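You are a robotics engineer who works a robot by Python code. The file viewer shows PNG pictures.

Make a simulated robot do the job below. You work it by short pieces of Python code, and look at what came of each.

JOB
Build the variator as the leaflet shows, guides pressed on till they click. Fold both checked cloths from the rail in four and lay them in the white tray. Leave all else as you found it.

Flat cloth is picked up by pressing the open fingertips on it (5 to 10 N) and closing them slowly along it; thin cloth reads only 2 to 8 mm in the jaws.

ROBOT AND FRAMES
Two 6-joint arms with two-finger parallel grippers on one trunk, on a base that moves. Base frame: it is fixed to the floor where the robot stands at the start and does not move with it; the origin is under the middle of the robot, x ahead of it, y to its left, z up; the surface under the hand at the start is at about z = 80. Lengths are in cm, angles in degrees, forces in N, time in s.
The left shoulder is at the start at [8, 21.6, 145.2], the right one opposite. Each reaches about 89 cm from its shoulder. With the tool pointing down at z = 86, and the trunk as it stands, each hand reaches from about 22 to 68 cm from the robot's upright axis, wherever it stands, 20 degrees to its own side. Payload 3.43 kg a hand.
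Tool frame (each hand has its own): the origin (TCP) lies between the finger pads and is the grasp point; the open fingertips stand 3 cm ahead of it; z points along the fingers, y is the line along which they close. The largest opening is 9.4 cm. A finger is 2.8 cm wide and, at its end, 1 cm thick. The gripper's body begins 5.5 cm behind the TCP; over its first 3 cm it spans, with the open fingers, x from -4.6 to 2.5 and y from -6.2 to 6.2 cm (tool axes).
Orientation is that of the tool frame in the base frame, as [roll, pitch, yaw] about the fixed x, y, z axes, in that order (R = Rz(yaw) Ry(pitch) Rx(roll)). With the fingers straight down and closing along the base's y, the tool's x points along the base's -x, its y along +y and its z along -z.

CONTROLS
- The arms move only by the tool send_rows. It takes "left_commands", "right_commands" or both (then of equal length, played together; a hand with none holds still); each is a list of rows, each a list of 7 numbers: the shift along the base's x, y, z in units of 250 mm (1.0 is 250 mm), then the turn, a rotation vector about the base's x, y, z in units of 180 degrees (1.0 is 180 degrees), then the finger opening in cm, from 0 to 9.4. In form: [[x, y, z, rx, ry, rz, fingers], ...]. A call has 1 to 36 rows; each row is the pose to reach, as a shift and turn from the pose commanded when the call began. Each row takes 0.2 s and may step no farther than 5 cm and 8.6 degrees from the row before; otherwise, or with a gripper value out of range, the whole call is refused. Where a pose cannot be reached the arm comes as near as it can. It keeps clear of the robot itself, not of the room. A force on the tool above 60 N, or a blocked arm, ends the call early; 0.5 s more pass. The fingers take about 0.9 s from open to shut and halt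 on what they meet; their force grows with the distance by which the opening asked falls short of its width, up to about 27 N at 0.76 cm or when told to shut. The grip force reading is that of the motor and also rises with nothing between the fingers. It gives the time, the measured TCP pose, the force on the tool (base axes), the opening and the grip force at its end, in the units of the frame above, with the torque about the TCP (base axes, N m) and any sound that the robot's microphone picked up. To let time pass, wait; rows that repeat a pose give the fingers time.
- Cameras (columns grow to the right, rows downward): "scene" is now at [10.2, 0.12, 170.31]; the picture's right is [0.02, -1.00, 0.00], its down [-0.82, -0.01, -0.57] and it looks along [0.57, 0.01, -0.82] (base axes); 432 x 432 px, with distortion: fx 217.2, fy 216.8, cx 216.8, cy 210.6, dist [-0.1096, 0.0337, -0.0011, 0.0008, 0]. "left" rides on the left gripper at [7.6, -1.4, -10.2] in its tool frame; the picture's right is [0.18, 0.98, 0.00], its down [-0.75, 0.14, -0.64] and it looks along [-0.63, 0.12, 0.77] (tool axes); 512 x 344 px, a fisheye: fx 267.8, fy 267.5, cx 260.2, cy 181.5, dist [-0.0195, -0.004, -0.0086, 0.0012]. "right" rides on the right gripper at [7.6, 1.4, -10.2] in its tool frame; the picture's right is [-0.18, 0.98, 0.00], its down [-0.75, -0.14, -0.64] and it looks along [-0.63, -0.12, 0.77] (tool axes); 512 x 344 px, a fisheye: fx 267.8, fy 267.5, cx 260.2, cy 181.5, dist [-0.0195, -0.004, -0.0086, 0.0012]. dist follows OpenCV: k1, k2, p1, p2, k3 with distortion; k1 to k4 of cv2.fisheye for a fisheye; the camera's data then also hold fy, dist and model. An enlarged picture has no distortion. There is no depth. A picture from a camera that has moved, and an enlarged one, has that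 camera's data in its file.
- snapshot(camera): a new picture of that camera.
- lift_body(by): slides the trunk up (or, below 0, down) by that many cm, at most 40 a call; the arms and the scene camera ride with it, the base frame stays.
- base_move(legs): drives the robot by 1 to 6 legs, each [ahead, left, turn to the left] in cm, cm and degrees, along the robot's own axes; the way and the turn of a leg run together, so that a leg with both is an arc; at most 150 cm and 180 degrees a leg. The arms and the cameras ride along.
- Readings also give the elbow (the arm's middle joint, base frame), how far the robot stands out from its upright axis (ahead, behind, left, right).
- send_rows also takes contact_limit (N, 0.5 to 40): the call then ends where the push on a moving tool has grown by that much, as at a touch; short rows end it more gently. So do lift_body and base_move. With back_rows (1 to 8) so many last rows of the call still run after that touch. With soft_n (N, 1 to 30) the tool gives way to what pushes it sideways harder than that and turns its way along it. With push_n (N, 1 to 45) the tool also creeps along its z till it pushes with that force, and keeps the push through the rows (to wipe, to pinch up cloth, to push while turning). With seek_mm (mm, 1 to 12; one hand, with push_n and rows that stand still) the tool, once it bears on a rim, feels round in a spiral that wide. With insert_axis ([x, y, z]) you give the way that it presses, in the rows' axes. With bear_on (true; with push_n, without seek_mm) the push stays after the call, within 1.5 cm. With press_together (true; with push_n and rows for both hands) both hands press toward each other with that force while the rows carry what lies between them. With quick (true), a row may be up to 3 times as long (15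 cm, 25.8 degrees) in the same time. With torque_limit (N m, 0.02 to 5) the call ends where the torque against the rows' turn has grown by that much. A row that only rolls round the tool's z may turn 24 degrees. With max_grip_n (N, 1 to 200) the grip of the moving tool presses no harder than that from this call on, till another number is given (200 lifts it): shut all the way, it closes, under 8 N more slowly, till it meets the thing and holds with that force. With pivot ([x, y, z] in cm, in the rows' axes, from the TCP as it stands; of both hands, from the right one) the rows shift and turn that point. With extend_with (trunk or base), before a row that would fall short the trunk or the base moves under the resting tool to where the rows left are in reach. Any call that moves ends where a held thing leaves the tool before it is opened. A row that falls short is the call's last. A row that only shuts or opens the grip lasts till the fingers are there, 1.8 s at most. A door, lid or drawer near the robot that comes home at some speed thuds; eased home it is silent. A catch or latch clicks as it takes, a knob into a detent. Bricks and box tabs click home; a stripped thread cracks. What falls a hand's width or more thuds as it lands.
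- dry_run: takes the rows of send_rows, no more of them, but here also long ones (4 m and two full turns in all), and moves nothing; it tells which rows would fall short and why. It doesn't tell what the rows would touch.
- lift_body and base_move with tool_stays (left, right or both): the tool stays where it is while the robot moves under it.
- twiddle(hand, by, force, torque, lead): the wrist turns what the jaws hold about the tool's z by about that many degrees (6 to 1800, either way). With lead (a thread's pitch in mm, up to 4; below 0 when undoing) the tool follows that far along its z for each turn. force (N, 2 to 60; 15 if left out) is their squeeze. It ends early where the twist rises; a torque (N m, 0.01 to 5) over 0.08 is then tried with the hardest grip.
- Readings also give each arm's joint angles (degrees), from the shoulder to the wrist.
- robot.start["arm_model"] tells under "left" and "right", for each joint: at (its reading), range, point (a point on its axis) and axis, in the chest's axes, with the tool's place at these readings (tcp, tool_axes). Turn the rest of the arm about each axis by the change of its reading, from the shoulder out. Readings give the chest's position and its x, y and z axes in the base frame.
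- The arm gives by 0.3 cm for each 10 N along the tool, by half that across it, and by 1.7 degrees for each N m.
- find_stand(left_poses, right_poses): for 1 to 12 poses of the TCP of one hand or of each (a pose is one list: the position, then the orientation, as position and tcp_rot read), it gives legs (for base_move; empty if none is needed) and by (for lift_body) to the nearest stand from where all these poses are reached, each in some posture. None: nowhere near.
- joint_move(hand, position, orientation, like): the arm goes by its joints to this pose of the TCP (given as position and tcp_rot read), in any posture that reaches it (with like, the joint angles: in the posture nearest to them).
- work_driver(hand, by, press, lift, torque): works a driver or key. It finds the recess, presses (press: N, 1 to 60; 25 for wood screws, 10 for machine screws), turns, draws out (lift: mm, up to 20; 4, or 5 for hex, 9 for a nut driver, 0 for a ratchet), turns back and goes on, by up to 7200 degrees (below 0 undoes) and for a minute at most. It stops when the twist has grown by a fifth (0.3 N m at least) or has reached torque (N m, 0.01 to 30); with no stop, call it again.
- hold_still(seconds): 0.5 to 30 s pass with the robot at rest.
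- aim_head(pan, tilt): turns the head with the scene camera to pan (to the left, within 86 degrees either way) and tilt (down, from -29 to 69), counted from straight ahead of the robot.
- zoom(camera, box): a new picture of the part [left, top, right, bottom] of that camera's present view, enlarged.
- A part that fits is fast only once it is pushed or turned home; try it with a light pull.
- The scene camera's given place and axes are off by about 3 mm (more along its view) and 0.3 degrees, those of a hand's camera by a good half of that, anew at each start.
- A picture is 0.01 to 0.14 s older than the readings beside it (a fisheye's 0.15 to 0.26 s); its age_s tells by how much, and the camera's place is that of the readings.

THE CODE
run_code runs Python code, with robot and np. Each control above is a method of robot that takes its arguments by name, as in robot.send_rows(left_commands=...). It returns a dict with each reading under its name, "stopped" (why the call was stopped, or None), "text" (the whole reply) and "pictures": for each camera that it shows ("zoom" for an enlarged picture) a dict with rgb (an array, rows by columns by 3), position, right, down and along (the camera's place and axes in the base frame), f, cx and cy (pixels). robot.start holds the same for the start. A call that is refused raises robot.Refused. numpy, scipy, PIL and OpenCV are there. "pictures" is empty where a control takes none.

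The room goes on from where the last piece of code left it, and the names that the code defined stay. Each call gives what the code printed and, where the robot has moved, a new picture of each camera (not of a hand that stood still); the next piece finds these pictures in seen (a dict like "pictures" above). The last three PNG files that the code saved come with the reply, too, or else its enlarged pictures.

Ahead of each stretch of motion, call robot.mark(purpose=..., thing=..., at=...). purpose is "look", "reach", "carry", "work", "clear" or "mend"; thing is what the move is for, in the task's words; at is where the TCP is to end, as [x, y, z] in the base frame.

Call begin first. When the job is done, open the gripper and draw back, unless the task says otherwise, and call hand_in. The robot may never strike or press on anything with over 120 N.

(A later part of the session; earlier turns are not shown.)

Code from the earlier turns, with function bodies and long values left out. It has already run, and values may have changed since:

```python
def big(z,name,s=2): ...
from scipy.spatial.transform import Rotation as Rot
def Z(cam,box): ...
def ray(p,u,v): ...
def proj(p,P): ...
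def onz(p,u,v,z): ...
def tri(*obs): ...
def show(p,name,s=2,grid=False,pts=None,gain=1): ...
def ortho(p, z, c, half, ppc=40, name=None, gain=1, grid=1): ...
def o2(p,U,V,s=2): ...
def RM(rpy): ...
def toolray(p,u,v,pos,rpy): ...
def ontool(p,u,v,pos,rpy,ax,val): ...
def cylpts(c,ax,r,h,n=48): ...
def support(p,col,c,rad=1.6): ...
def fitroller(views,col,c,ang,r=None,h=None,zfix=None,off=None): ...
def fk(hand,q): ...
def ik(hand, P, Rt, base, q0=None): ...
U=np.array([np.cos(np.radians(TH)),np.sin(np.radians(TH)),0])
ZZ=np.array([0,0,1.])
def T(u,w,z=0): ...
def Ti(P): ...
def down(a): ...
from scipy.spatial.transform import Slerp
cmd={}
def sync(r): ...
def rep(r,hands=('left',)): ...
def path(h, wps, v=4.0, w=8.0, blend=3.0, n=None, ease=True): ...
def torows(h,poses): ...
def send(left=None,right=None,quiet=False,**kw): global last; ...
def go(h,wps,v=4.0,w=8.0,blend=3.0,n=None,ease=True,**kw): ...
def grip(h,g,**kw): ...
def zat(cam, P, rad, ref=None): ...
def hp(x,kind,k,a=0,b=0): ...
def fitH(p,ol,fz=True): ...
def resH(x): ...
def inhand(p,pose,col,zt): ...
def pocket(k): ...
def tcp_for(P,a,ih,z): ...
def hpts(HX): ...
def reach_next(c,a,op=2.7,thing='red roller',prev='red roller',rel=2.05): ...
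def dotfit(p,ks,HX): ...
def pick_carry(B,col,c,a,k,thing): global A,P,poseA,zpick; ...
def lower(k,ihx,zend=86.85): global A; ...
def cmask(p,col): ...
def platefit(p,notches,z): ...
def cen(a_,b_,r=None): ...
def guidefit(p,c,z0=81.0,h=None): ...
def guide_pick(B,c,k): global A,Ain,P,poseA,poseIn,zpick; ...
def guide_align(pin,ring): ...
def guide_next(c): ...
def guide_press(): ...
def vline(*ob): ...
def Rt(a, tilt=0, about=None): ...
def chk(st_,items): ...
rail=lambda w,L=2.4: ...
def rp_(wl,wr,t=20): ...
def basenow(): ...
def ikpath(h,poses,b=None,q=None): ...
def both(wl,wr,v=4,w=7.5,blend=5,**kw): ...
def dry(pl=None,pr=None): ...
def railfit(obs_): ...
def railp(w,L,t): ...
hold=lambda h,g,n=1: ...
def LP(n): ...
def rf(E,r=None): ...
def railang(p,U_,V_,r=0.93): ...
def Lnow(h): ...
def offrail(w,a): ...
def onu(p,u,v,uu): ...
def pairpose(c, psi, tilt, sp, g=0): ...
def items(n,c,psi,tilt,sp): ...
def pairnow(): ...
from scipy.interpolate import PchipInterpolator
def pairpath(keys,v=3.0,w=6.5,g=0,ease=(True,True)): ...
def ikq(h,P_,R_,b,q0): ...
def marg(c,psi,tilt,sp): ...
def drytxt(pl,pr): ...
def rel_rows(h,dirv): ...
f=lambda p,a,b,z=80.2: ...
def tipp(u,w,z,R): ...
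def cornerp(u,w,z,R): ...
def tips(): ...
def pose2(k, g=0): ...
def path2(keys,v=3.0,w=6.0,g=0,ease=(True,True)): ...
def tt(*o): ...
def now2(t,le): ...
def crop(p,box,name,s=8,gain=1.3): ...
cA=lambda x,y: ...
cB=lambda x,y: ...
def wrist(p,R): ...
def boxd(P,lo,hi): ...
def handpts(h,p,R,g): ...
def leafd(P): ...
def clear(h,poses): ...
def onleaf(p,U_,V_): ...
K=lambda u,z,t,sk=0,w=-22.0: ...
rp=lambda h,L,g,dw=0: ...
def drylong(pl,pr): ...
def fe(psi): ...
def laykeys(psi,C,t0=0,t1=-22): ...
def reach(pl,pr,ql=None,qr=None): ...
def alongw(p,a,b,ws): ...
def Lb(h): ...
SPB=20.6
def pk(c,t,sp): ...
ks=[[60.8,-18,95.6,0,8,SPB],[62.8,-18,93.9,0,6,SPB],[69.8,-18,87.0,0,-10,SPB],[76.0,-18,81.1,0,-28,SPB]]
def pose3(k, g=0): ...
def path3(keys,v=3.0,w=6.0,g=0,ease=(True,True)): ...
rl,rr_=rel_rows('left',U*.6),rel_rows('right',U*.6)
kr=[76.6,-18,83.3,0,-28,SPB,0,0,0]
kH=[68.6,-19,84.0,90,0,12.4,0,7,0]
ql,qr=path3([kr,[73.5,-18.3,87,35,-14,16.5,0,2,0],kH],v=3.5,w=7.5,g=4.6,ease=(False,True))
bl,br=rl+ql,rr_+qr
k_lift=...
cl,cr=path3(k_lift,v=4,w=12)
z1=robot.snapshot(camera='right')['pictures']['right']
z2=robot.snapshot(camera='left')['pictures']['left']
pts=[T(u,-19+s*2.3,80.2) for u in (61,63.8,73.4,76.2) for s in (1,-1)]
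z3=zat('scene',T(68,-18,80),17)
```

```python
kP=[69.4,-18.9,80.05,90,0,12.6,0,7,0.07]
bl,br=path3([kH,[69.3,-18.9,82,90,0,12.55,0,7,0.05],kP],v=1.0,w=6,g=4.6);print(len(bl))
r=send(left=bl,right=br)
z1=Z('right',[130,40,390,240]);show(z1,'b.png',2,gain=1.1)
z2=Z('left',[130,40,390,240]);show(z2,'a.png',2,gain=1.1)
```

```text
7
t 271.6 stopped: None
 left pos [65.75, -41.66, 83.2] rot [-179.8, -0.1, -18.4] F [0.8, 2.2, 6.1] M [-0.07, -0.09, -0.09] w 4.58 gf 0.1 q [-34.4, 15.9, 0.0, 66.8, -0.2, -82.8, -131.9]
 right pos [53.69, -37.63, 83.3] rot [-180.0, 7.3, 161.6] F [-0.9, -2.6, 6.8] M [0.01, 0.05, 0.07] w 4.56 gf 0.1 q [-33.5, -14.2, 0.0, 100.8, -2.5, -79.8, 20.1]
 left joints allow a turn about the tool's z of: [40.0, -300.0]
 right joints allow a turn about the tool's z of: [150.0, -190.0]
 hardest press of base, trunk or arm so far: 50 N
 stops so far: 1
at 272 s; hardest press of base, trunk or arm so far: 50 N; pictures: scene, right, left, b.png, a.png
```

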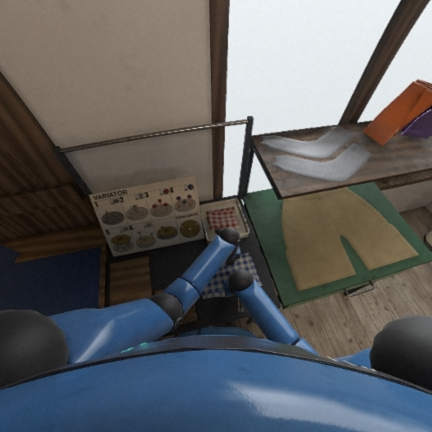

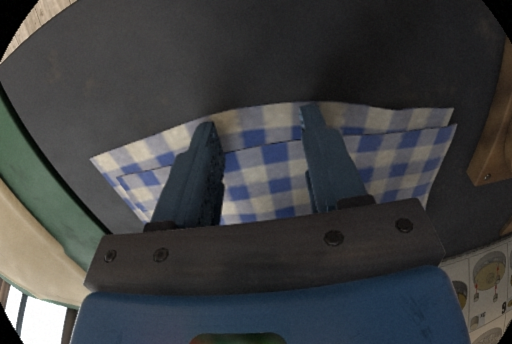

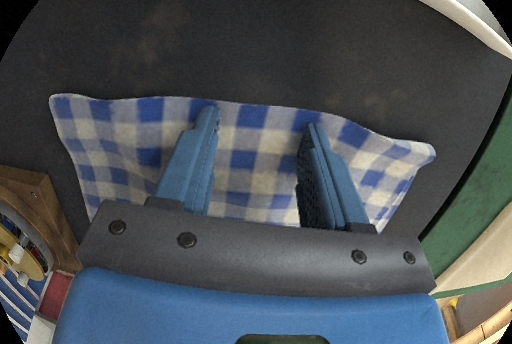

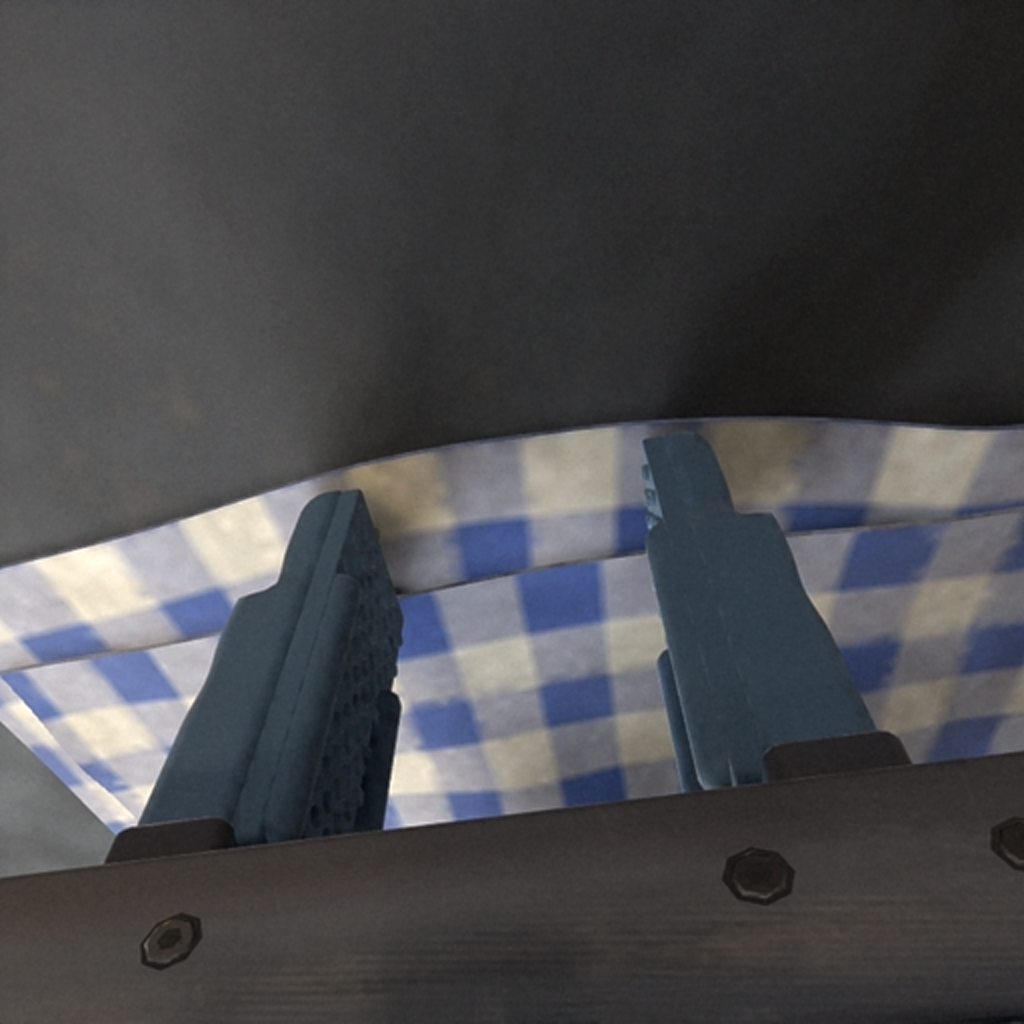

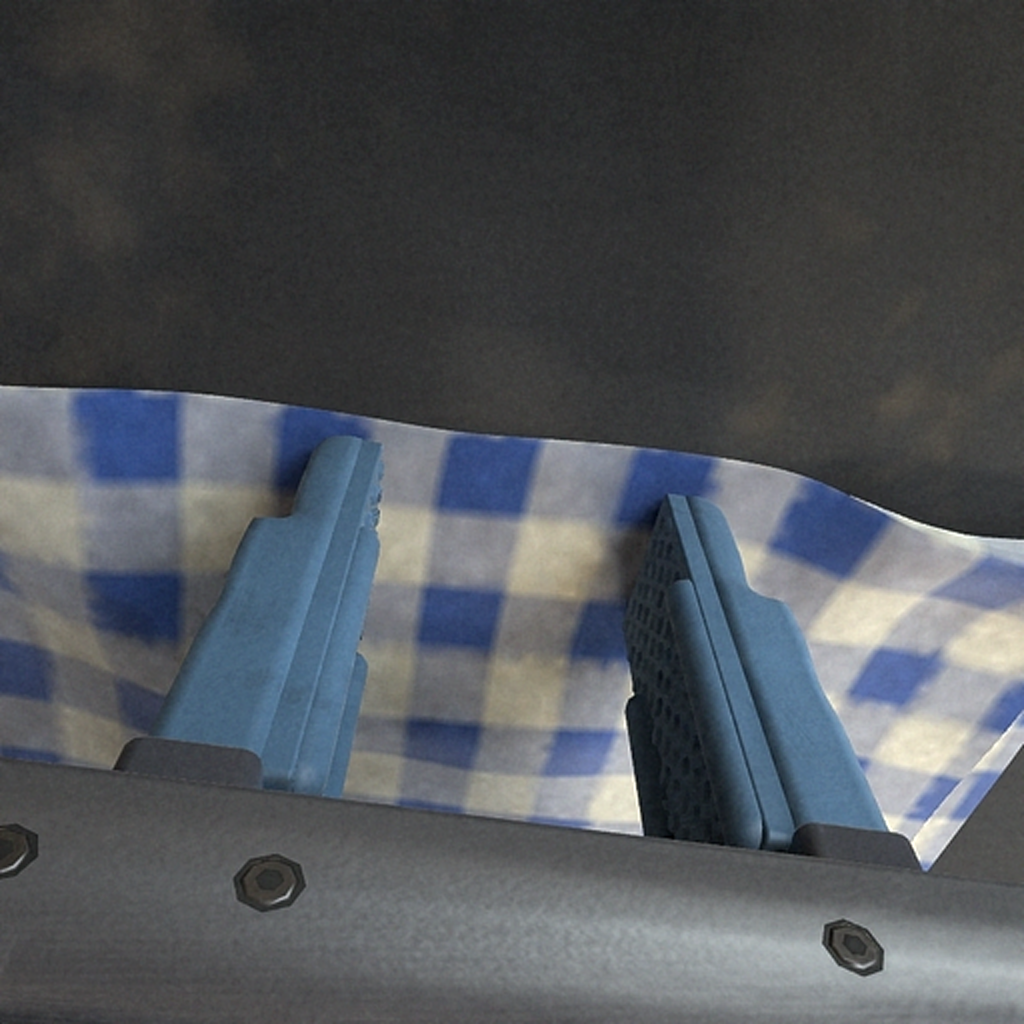

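```python
pL,RL=cmd['left']['p'],cmd['left']['R']
r=send(left=[(pL+ZZ*.6,RL,4.6),(pL+ZZ*.9+U*.4,RL,4.6),(pL+ZZ*.6+U*.95,RL,4.6),(pL+U*1.0,RL,4.6)])
robot.mark(purpose='work',thing='blue checked cloth',at=[float(x) for x in cmd['left']['p']])
gs=[3.9,3.2,2.5,1.8,1.2,0,0]
if r['left_ft_force'][2]>4:
    r=send(left=[(cmd['left']['p'],cmd['left']['R'],g) for g in gs],right=[(cmd['right']['p'],cmd['right']['R'],g) for g in gs],push_n=7)
z1=Z('right',[150,50,370,220]);show(z1,'b.png',2,gain=1.2)
z2=Z('left',[160,50,370,220]);show(z2,'a.png',2,gain=1.1)
```

```text
t 273.0 stopped: None
 left pos [66.71, -41.96, 83.2] rot [-179.8, -0.1, -18.4] F [0.6, 0.7, 7.2] M [0.15, 0.06, -0.03] w 4.58 gf 0.2 q [-33.5, 17.1, 0.0, 65.0, -0.2, -82.3, -132.9]
 left joints allow a turn about the tool's z of: [40.0, -300.0]
 hardest press of base, trunk or arm so far: 50 N
 stops so far: 1
t 280.6 stopped: None
 left pos [66.73, -42.02, 83.21] rot [179.9, -0.2, -18.4] F [1.9, 1.9, 6.4] M [-0.15, 0.05, -0.06] w 0.76 gf 24.6 q [-33.4, 17.0, 0.0, 65.3, -0.1, -82.1, -132.9]
 right pos [53.77, -37.59, 83.3] rot [179.6, 7.1, 161.7] F [-1.0, 1.3, 8.8] M [0.07, -0.14, 0.13] w 0.28 gf 7.1 q [-33.3, -14.1, 0.0, 100.8, -2.0, -79.9, 19.7]
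 left joints allow a turn about the tool's z of: [40.0, -300.0]
 right joints allow a turn about the tool's z of: [150.0, -190.0]
 hardest press of base, trunk or arm so far: 50 N
 stops so far: 1
at 281 s; hardest press of base, trunk or arm so far: 50 N; pictures: scene, right, left, b.png, a.png
```

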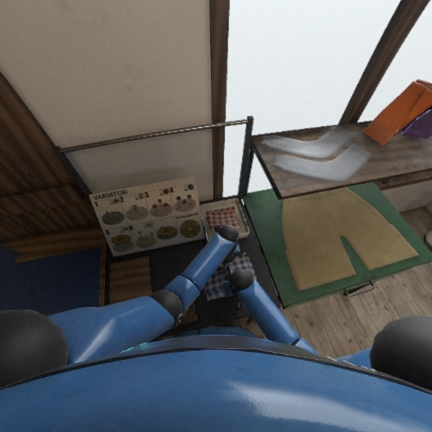

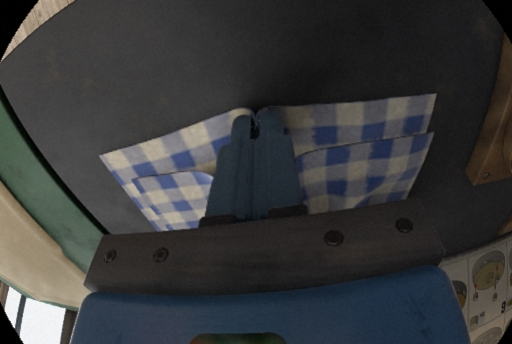

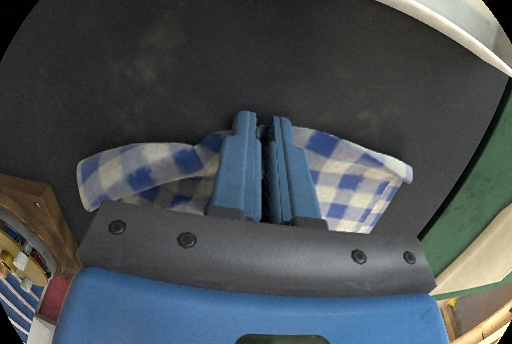

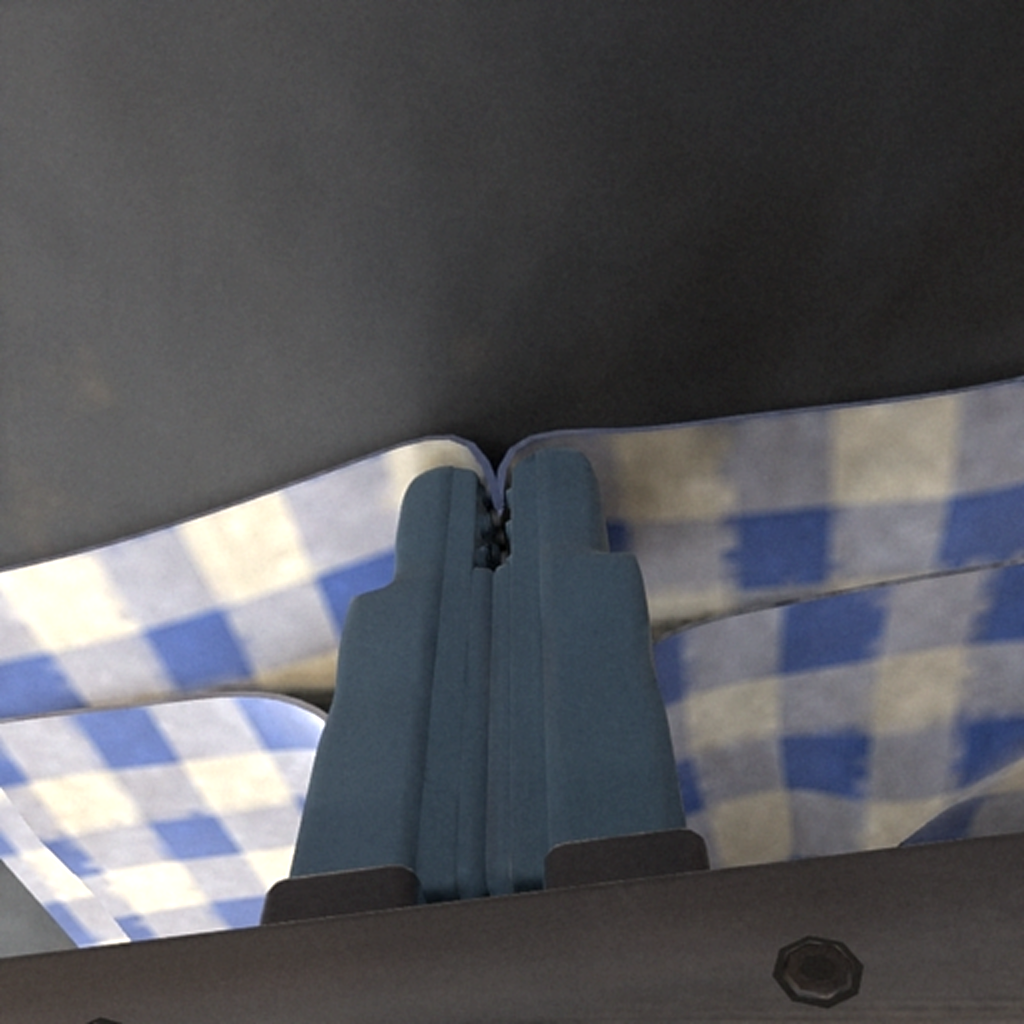

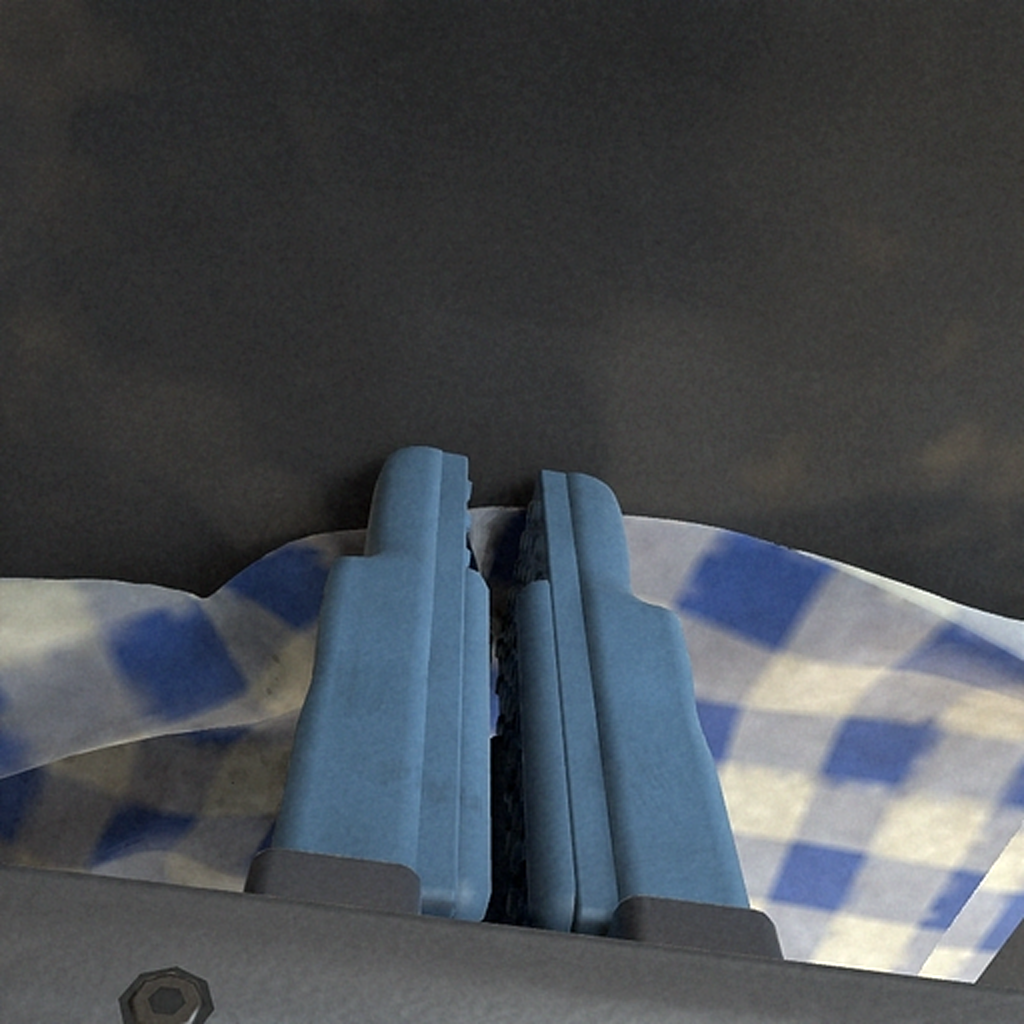

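```python
z3=zat('scene',T(69,-17,80),16);show(z3,'c.png',2,gain=1.5)
z2=Z('left',[50,90,260,250]);show(z2,'a.png',2,gain=1.2)
z1=Z('right',[270,70,460,240]);show(z1,'b.png',2,gain=1.4)
```

```text
at 281 s; hardest press of base, trunk or arm so far: 50 N; pictures: c.png, a.png, b.png
```

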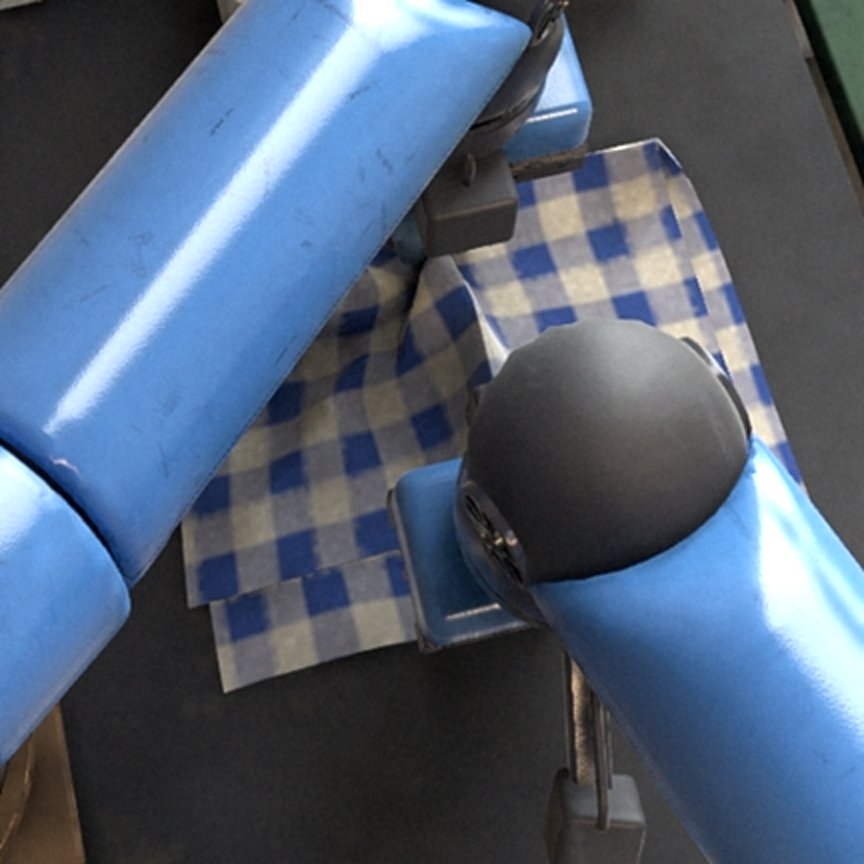

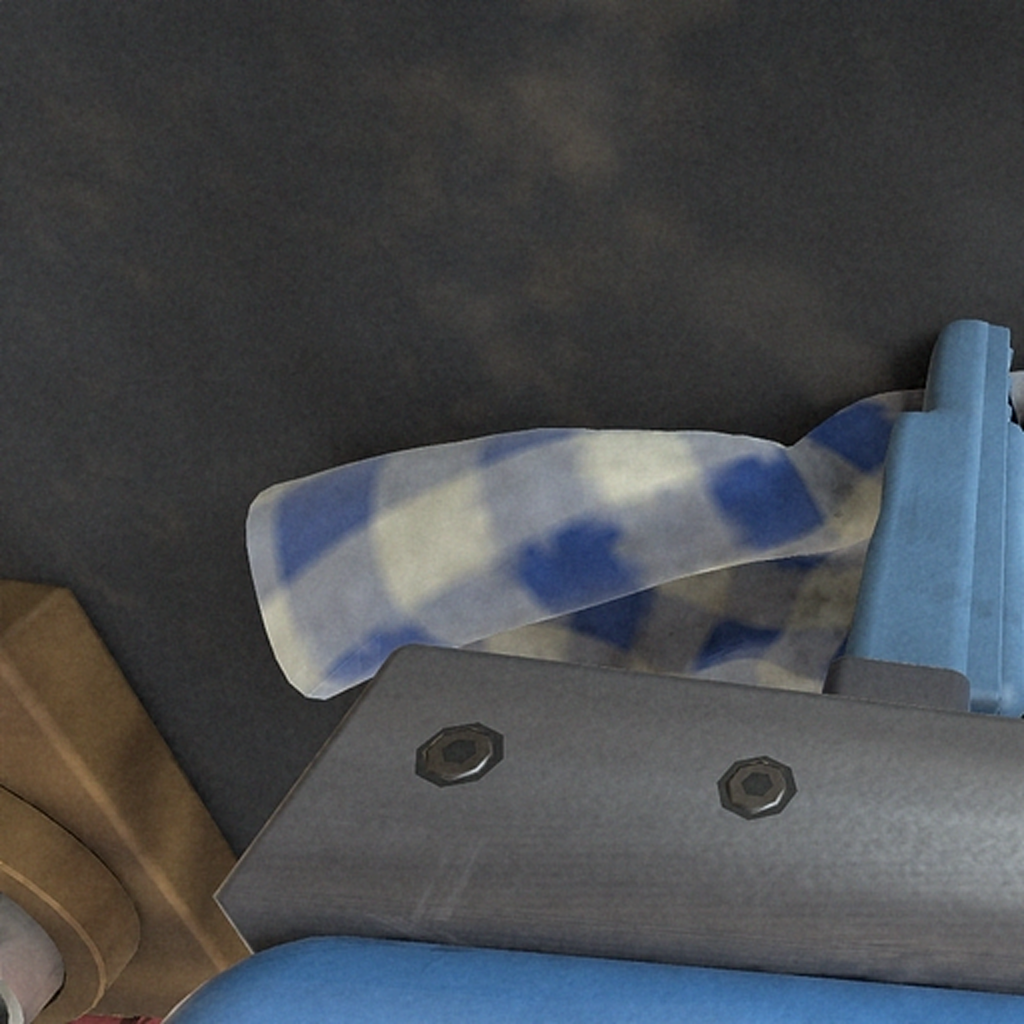

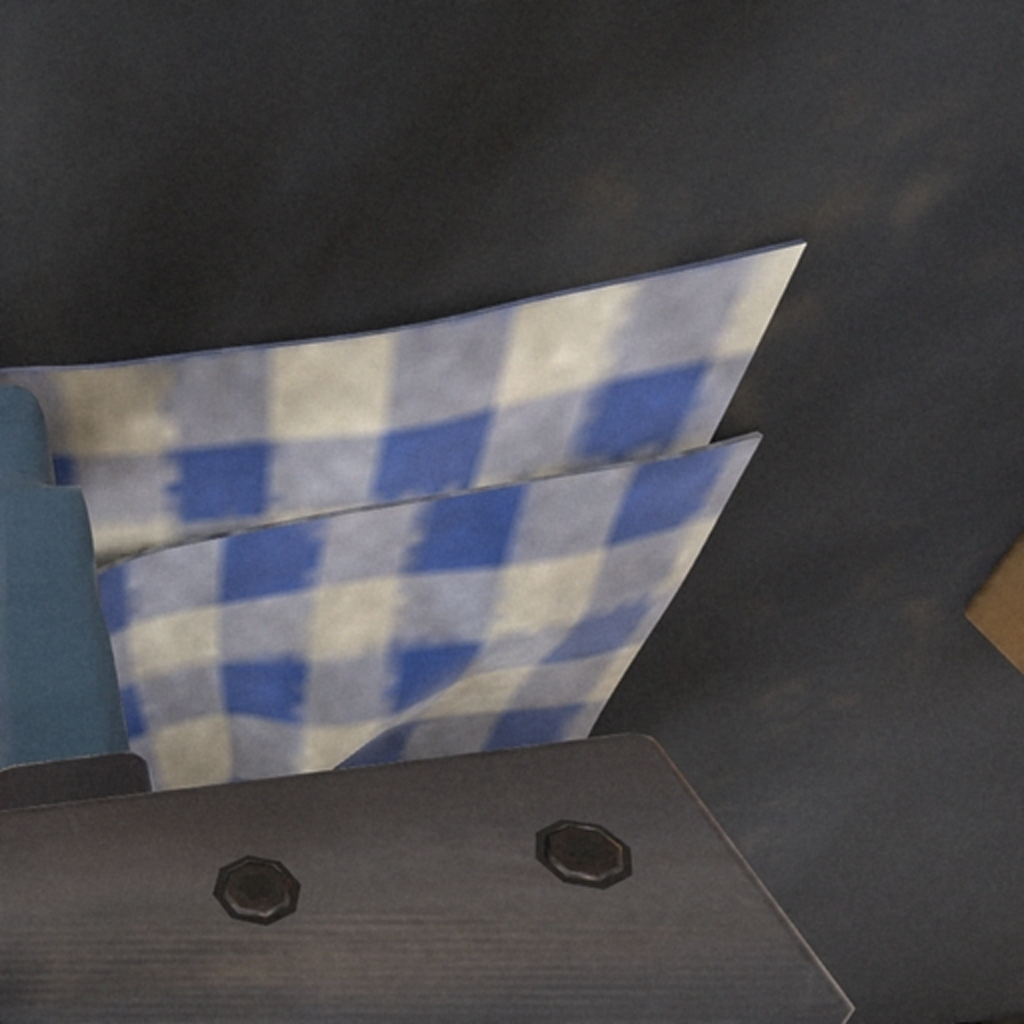

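```python
pL,RL=cmd['left']['p'],cmd['left']['R']
robot.mark(purpose='mend',thing='blue checked cloth',at=[float(x) for x in pL+ZZ*3])
r=send(left=[(pL+ZZ*.1,RL,2.6),(pL+ZZ*.15,RL,4.6),(pL+ZZ*.9,RL,4.6),(pL+ZZ*2.2,RL,4.6),(pL+ZZ*3.0,RL,4.6)])
cmd['left']=dict(p=np.array(r['left_position']),R=RM(r['left_tcp_rot']),g=4.6)
z3=zat('scene',T(69,-17,80),16);show(z3,'c.png',2,gain=1.5)
z2=robot.snapshot(camera='left')['pictures']['left'];show(z2,'a.png',2,gain=1.1,pts=[T(u,-18.9+s*2.3,80.2) for u in (73.4,76.2) for s in (1,-1)])
z1=robot.snapshot(camera='right')['pictures']['right'];show(z1,'b.png',2,gain=1.3)
```

```text
t 283.2 stopped: None
 left pos [66.79, -41.98, 85.94] rot [180.0, 0.2, -18.4] F [-0.8, -0.7, 0.4] M [0.17, -0.15, -0.07] w 4.56 gf 0.0 q [-33.2, 16.1, 0.0, 71.6, 0.2, -87.8, -133.1]
 left joints allow a turn about the tool's z of: [40.0, -300.0]
 hardest press of base, trunk or arm so far: 50 N
 stops so far: 1
at 283 s; hardest press of base, trunk or arm so far: 50 N; pictures: scene, left, c.png, a.png, b.png
```

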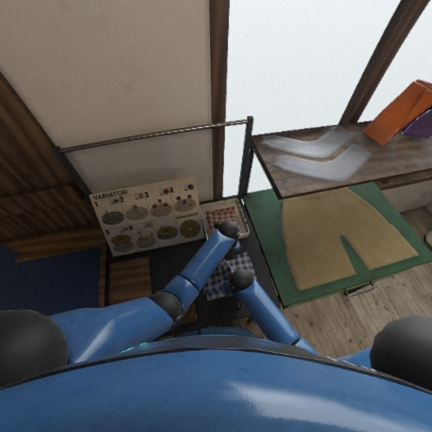

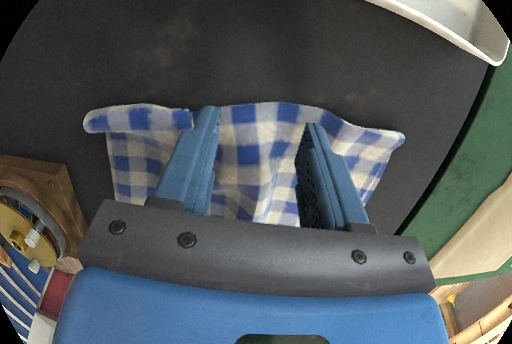

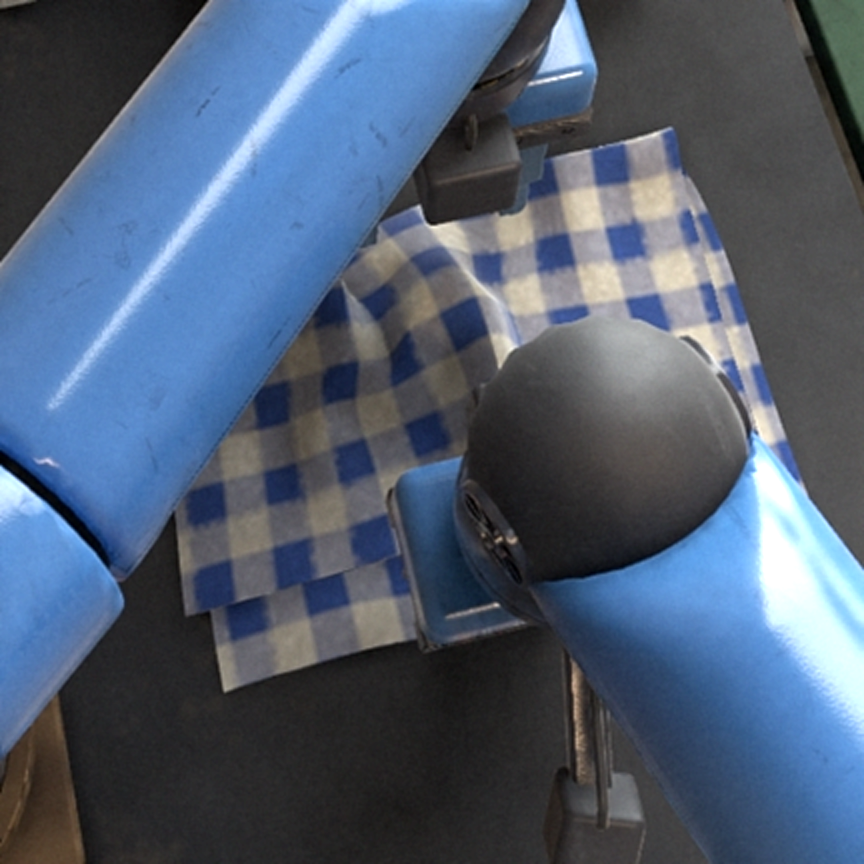

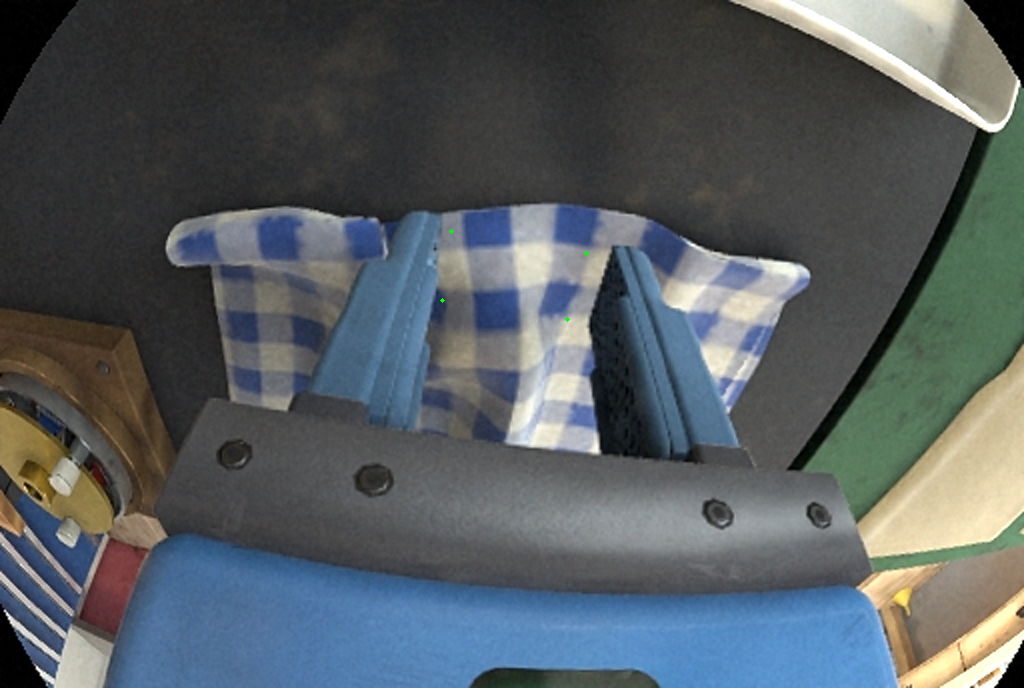

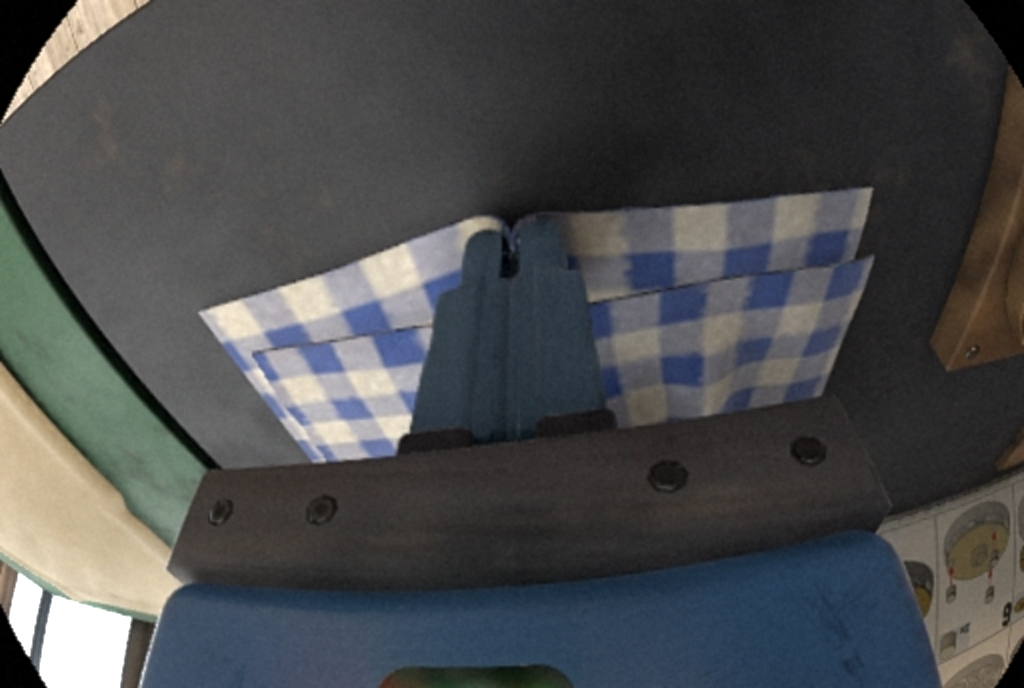

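```python
print('top edge',[f(z1,*q,80.3) for q in [(873,257),(770,274),(680,288),(600,302),(425,326),(340,339),(253,353)]])
print('bottom edge',[f(z1,*q,80.1) for q in [(872,188),(700,206),(580,212),(400,248),(300,281),(198,312)]])
print('crease',[f(z2,*q,80.7) for q in [(170,250),(270,208),(380,218),(470,208),(560,205),(650,220),(720,255),(808,270)]])
Rp=[x[1] for x in pose3([68,-19,80,90,0,12,0,0,0])]
pR,RR=cmd['right']['p'],cmd['right']['R']
wlx=[(T(72,-13,87.5),Rp[0],4.6),(tipp(66.6,-10.3,82,Rp[0]),Rp[0],4.6),(tipp(66.3,-10.3,80.6,Rp[0]),Rp[0],4.6)]
print(Ti(pR))
```

```text
top edge [array([64.31, -7.16, 80.3 ]), array([ 64.54, -11.16,  80.3 ]), array([ 64.63, -14.17,  80.3 ]), array([ 64.73, -16.67,  80.3 ]), array([ 64.57, -22.12,  80.3 ]), array([ 64.48, -25.07,  80.3 ]), array([ 64.36, -28.59,  80.3 ])]
bottom edge [array([61.73, -7.71, 80.1 ]), array([ 61.9 , -13.54,  80.1 ]), array([ 61.6 , -16.91,  80.1 ]), array([ 61.7, -22. ,  80.1]), array([ 62.05, -25.46,  80.1 ]), array([ 62.22, -29.87,  80.1 ])]
crease [array([74.48, -5.81, 80.7 ]), array([ 76.53, -10.39,  80.7 ]), array([ 76.57, -14.29,  80.7 ]), array([ 77.34, -17.13,  80.7 ]), array([ 77.94, -19.86,  80.7 ]), array([ 78.05, -22.81,  80.7 ]), array([ 77.39, -25.64,  80.7 ]), array([ 77.71, -29.36,  80.7 ])]
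[ 62.85 -18.81  83.3 ]
at 283 s; hardest press of base, trunk or arm so far: 50 N; pictures: none, as the robot has not moved
```

```python
RLp,RRp=Rp
robot.mark(purpose='mend',thing='blue checked cloth',at=[float(x) for x in tipp(64.7,-10.5,80.2,RLp)])
R7=cmd['right']['R'];R3=Slerp([0,1],Rot.from_matrix([R7,RRp]))(0.5).as_matrix();pR=cmd['right']['p']
Lr=[(tipp(u,w,z,RLp),RLp,4.6) for u,w,z in [(76.7,-18.7,83.4),(76.5,-17.8,84.2),(76,-16,84.8),(75,-13.6,85),(73,-11.7,84.8),(70.4,-10.7,84.2),(68,-10.5,83.2),(66.7,-10.5,81.9),(66.4,-10.5,80.8),(66.4,-10.5,80.12)]]
Rr=[(pR+ZZ*.3,R7,2.6),(pR+ZZ*.9,R7,4.6),(pR+ZZ*2.4,R7,4.6)]+[(tipp(u,w,z,R_),R_,4.6) for u,w,z,R_ in [(63.2,-20,84,R3),(63.6,-22.2,84.2,RRp),(64.5,-24.4,83.8,RRp),(65.6,-25.2,82.9,RRp),(66.2,-25.3,81.8,RRp),(66.4,-25.3,80.8,RRp),(66.4,-25.3,80.25,RRp)]]
print(drytxt(Lr,Rr));clear('left',Lr);clear('right',Rr)
```

```text
every row is in reach
left {'jig': (2.6, 9, 16), 'bench': (0.1, 9, 30)}
right {'bench': (0.2, 9, 30)}
at 283 s; hardest press of base, trunk or arm so far: 50 N; pictures: scene
```

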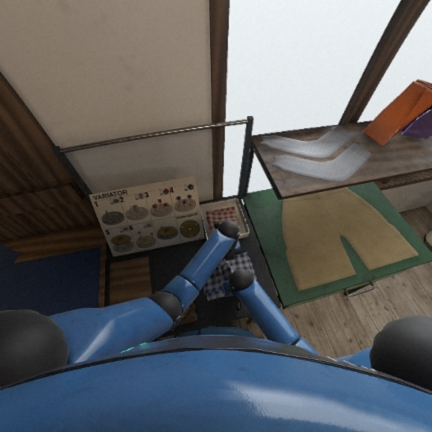

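```python
Rr[-1]=(tipp(66.4,-25.3,80.3,RRp),RRp,4.6)
r=send(left=Lr,right=Rr)
fl,fr=r['left_ft_force'][2],r['right_ft_force'][2]
if min(fl,fr)>1.5 and max(fl,fr)<12:
    pL,pR=cmd['left']['p'],cmd['right']['p']
    r=send(left=[(pL-U*d,RLp,4.6) for d in (.3,.8,1.3,1.7,1.8)],right=[(pR-U*d,RRp,4.6) for d in (.3,.75,1.2,1.55,1.65)])
z3=zat('scene',T(69,-17,80),16);show(z3,'c.png',2,gain=1.5)
z2=robot.snapshot(camera='left')['pictures']['left'];show(z2,'a.png',2,gain=1.1)
z1=robot.snapshot(camera='right')['pictures']['right'];show(z1,'b.png',2,gain=1.3)
```

```text
t 285.4 stopped: None
 left pos [59.75, -30.83, 83.27] rot [-179.9, -0.1, -18.4] F [0.3, 0.6, 3.4] M [-0.03, -0.24, -0.09] w 4.56 gf 0.1 q [-36.5, -5.0, 0.0, 92.5, -0.1, -87.6, -129.8]
 right pos [55.06, -44.89, 83.26] rot [-179.7, 0.4, 161.4] F [1.0, -1.3, 3.6] M [-0.04, 0.14, 0.03] w 4.58 gf 0.1 q [-18.4, -7.1, 0.0, 94.6, -0.3, -87.2, 4.9]
 left joints allow a turn about the tool's z of: [40.0, -300.0]
 right joints allow a turn about the tool's z of: [160.0, -170.0]
 hardest press of base, trunk or arm so far: 50 N
 stops so far: 1
t 286.7 stopped: None
 left pos [58.19, -30.4, 83.25] rot [179.9, -0.4, -18.2] F [3.4, -0.3, 6.3] M [0.14, -0.1, -0.17] w 4.56 gf 0.0 q [-39.1, -6.7, 0.0, 94.3, -0.3, -87.3, -127.0]
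 right pos [53.69, -44.44, 83.27] rot [-179.8, 0.6, 161.4] F [4.5, -0.8, 5.2] M [-0.1, 0.21, 0.09] w 4.58 gf 0.0 q [-18.6, -9.6, 0.0, 97.1, -0.3, -86.9, 5.1]
 left joints allow a turn about the tool's z of: [40.0, -300.0]
 right joints allow a turn about the tool's z of: [160.0, -170.0]
 hardest press of base, trunk or arm so far: 50 N
 stops so far: 1
at 287 s; hardest press of base, trunk or arm so far: 50 N; pictures: scene, right, left, c.png, a.png, b.png
```

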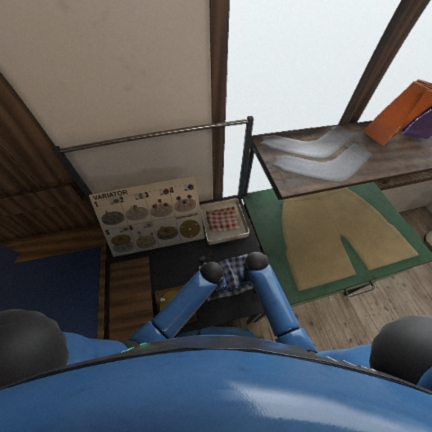

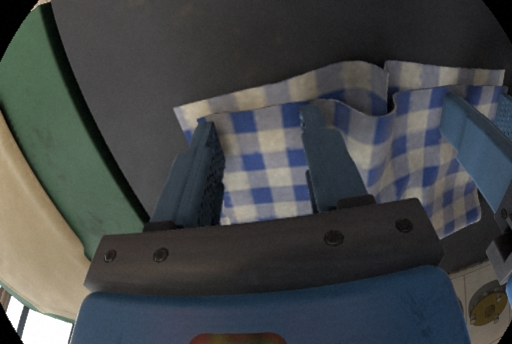

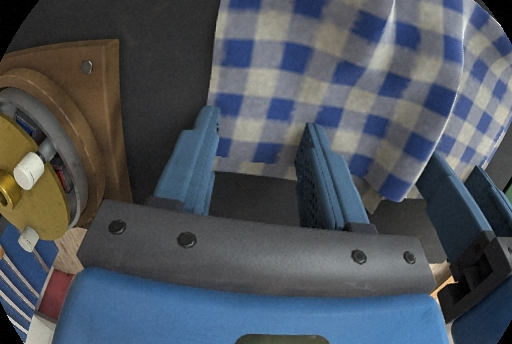

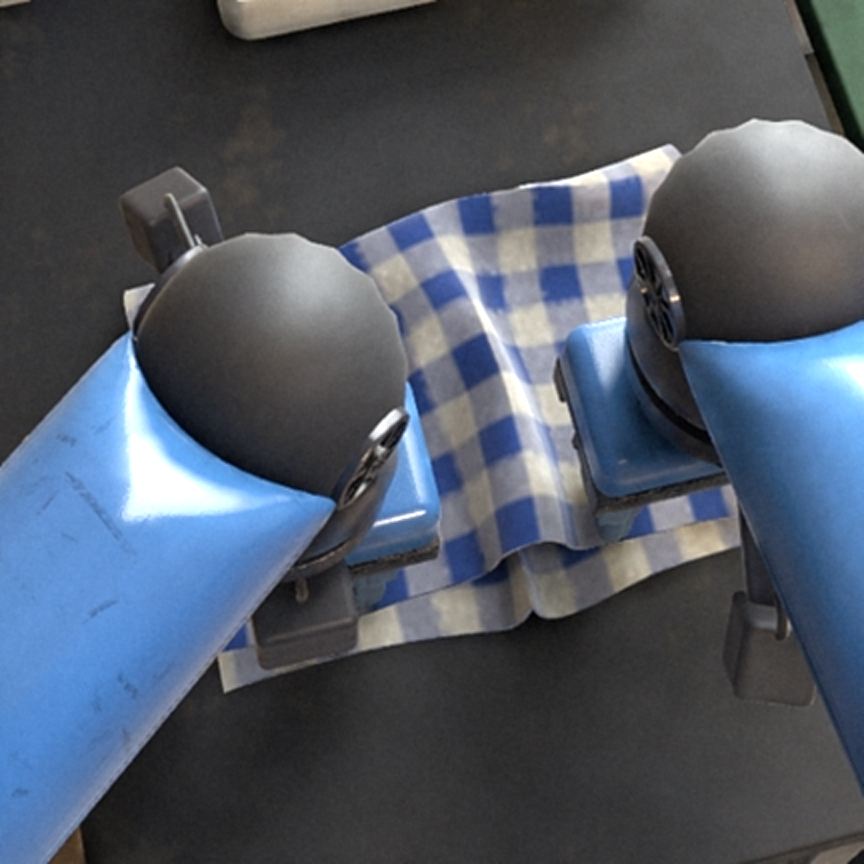

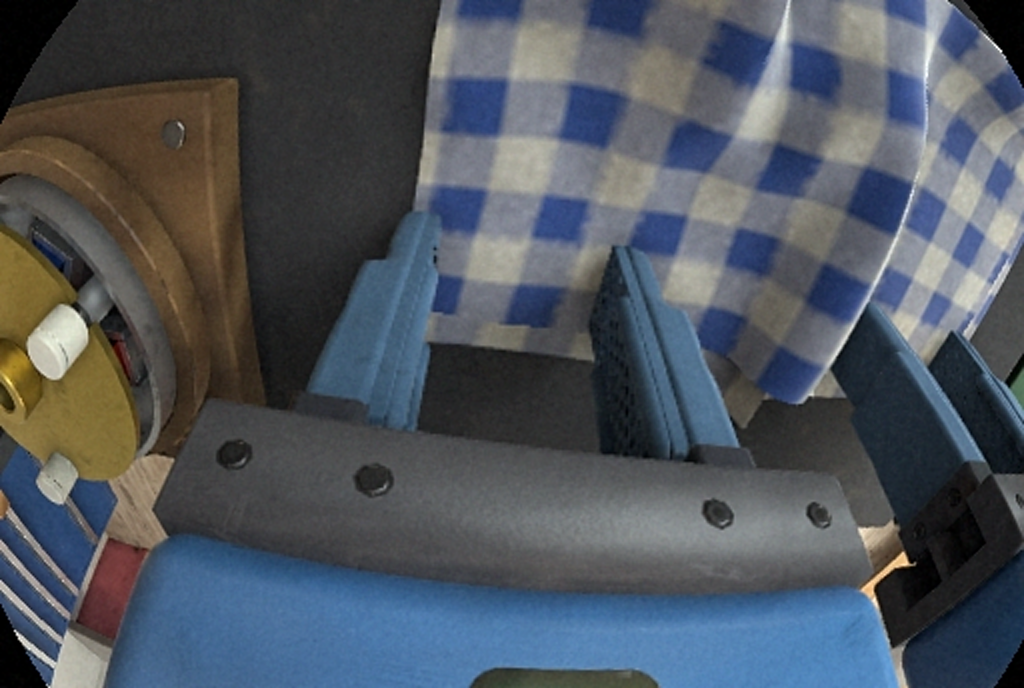

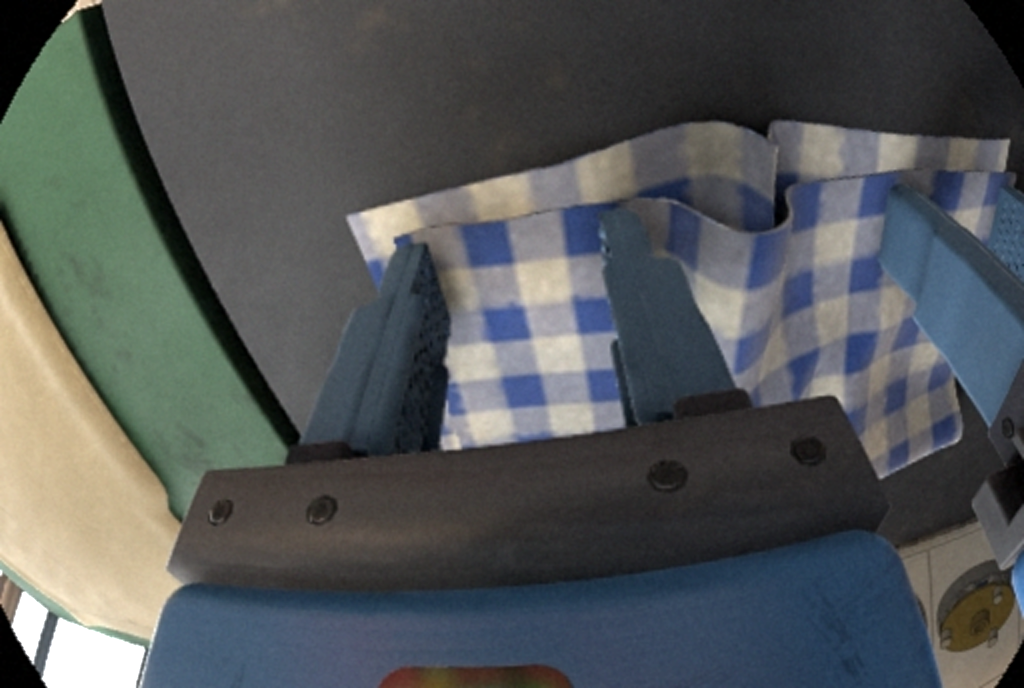

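```python
R7=pose3([68,-19,80,90,0,12,0,7,0])[1][1]
robot.mark(purpose='reach',thing='blue checked cloth',at=[float(x) for x in tipp(74.8,-18.9,80.2,RLp)])
Lr=[(tipp(u,w,z,RLp),RLp,g) for u,w,z,g in [(64.6,-10.5,80.9,4.6),(64.9,-10.5,82.3,4.6),(66.5,-10.5,83.8,4.6),(69.2,-10.7,84.6,4.6),(72,-11.7,84.8,4.6),(74,-13.8,84.8,4.6),(74.8,-16.3,84.5,4.6),(75,-18.2,84.1,4.6),(75,-18.9,83.7,4.6)]]
Rr=[(tipp(u,w,z,R_),R_,g) for u,w,z,R_,g in [(64.75,-25.3,81.0,RRp,4.6),(64.7,-25.3,82.3,RRp,4.6),(64.4,-25.1,83.7,RRp,4.2),(63.9,-24.6,84.5,R3,4.0),(63.5,-23.6,84.8,R7,4.0),(63.2,-22,84.8,R7,4.0),(63.1,-20.4,84.7,R7,4.0),(63.1,-19.3,84.4,R7,4.0),(63.1,-18.9,84.0,R7,4.0)]]
print(drytxt(Lr,Rr))
r=send(left=Lr,right=Rr);sync(r)
z3=zat('scene',T(69,-17,80),16);show(z3,'c.png',2,gain=1.5)
z2=robot.snapshot(camera='left')['pictures']['left'];show(z2,'a.png',2,gain=1.1,pts=[T(u,-18.9+s*2.3,80.2) for u in (73.4,76.2) for s in (1,-1)])
z1=robot.snapshot(camera='right')['pictures']['right'];show(z1,'b.png',2,gain=1.3,pts=[T(u,-18.9+s*2.0,80.2) for u in (61.7,64.5) for s in (1,-1)])
```

```text
every row is in reach
t 289.4 stopped: None
 left pos [65.25, -41.46, 86.67] rot [-180.0, -0.1, -18.3] F [0.4, -0.5, 1.2] M [0.12, 0.06, -0.21] w 4.56 gf 0.1 q [-34.9, 13.7, 0.0, 76.3, -0.1, -89.9, -131.3]
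 right pos [53.56, -37.73, 86.68] rot [-179.5, 7.1, 161.9] F [-0.7, 0.4, -0.8] M [-0.21, -0.14, 0.04] w 3.98 gf 0.1 q [-33.8, -15.0, 0.0, 107.7, -2.9, -86.1, 19.9]
 left joints allow a turn about the tool's z of: [40.0, -300.0]
 right joints allow a turn about the tool's z of: [150.0, -190.0]
 hardest press of base, trunk or arm so far: 50 N
 stops so far: 1
at 289 s; hardest press of base, trunk or arm so far: 50 N; pictures: scene, right, left, c.png, a.png, b.png
```

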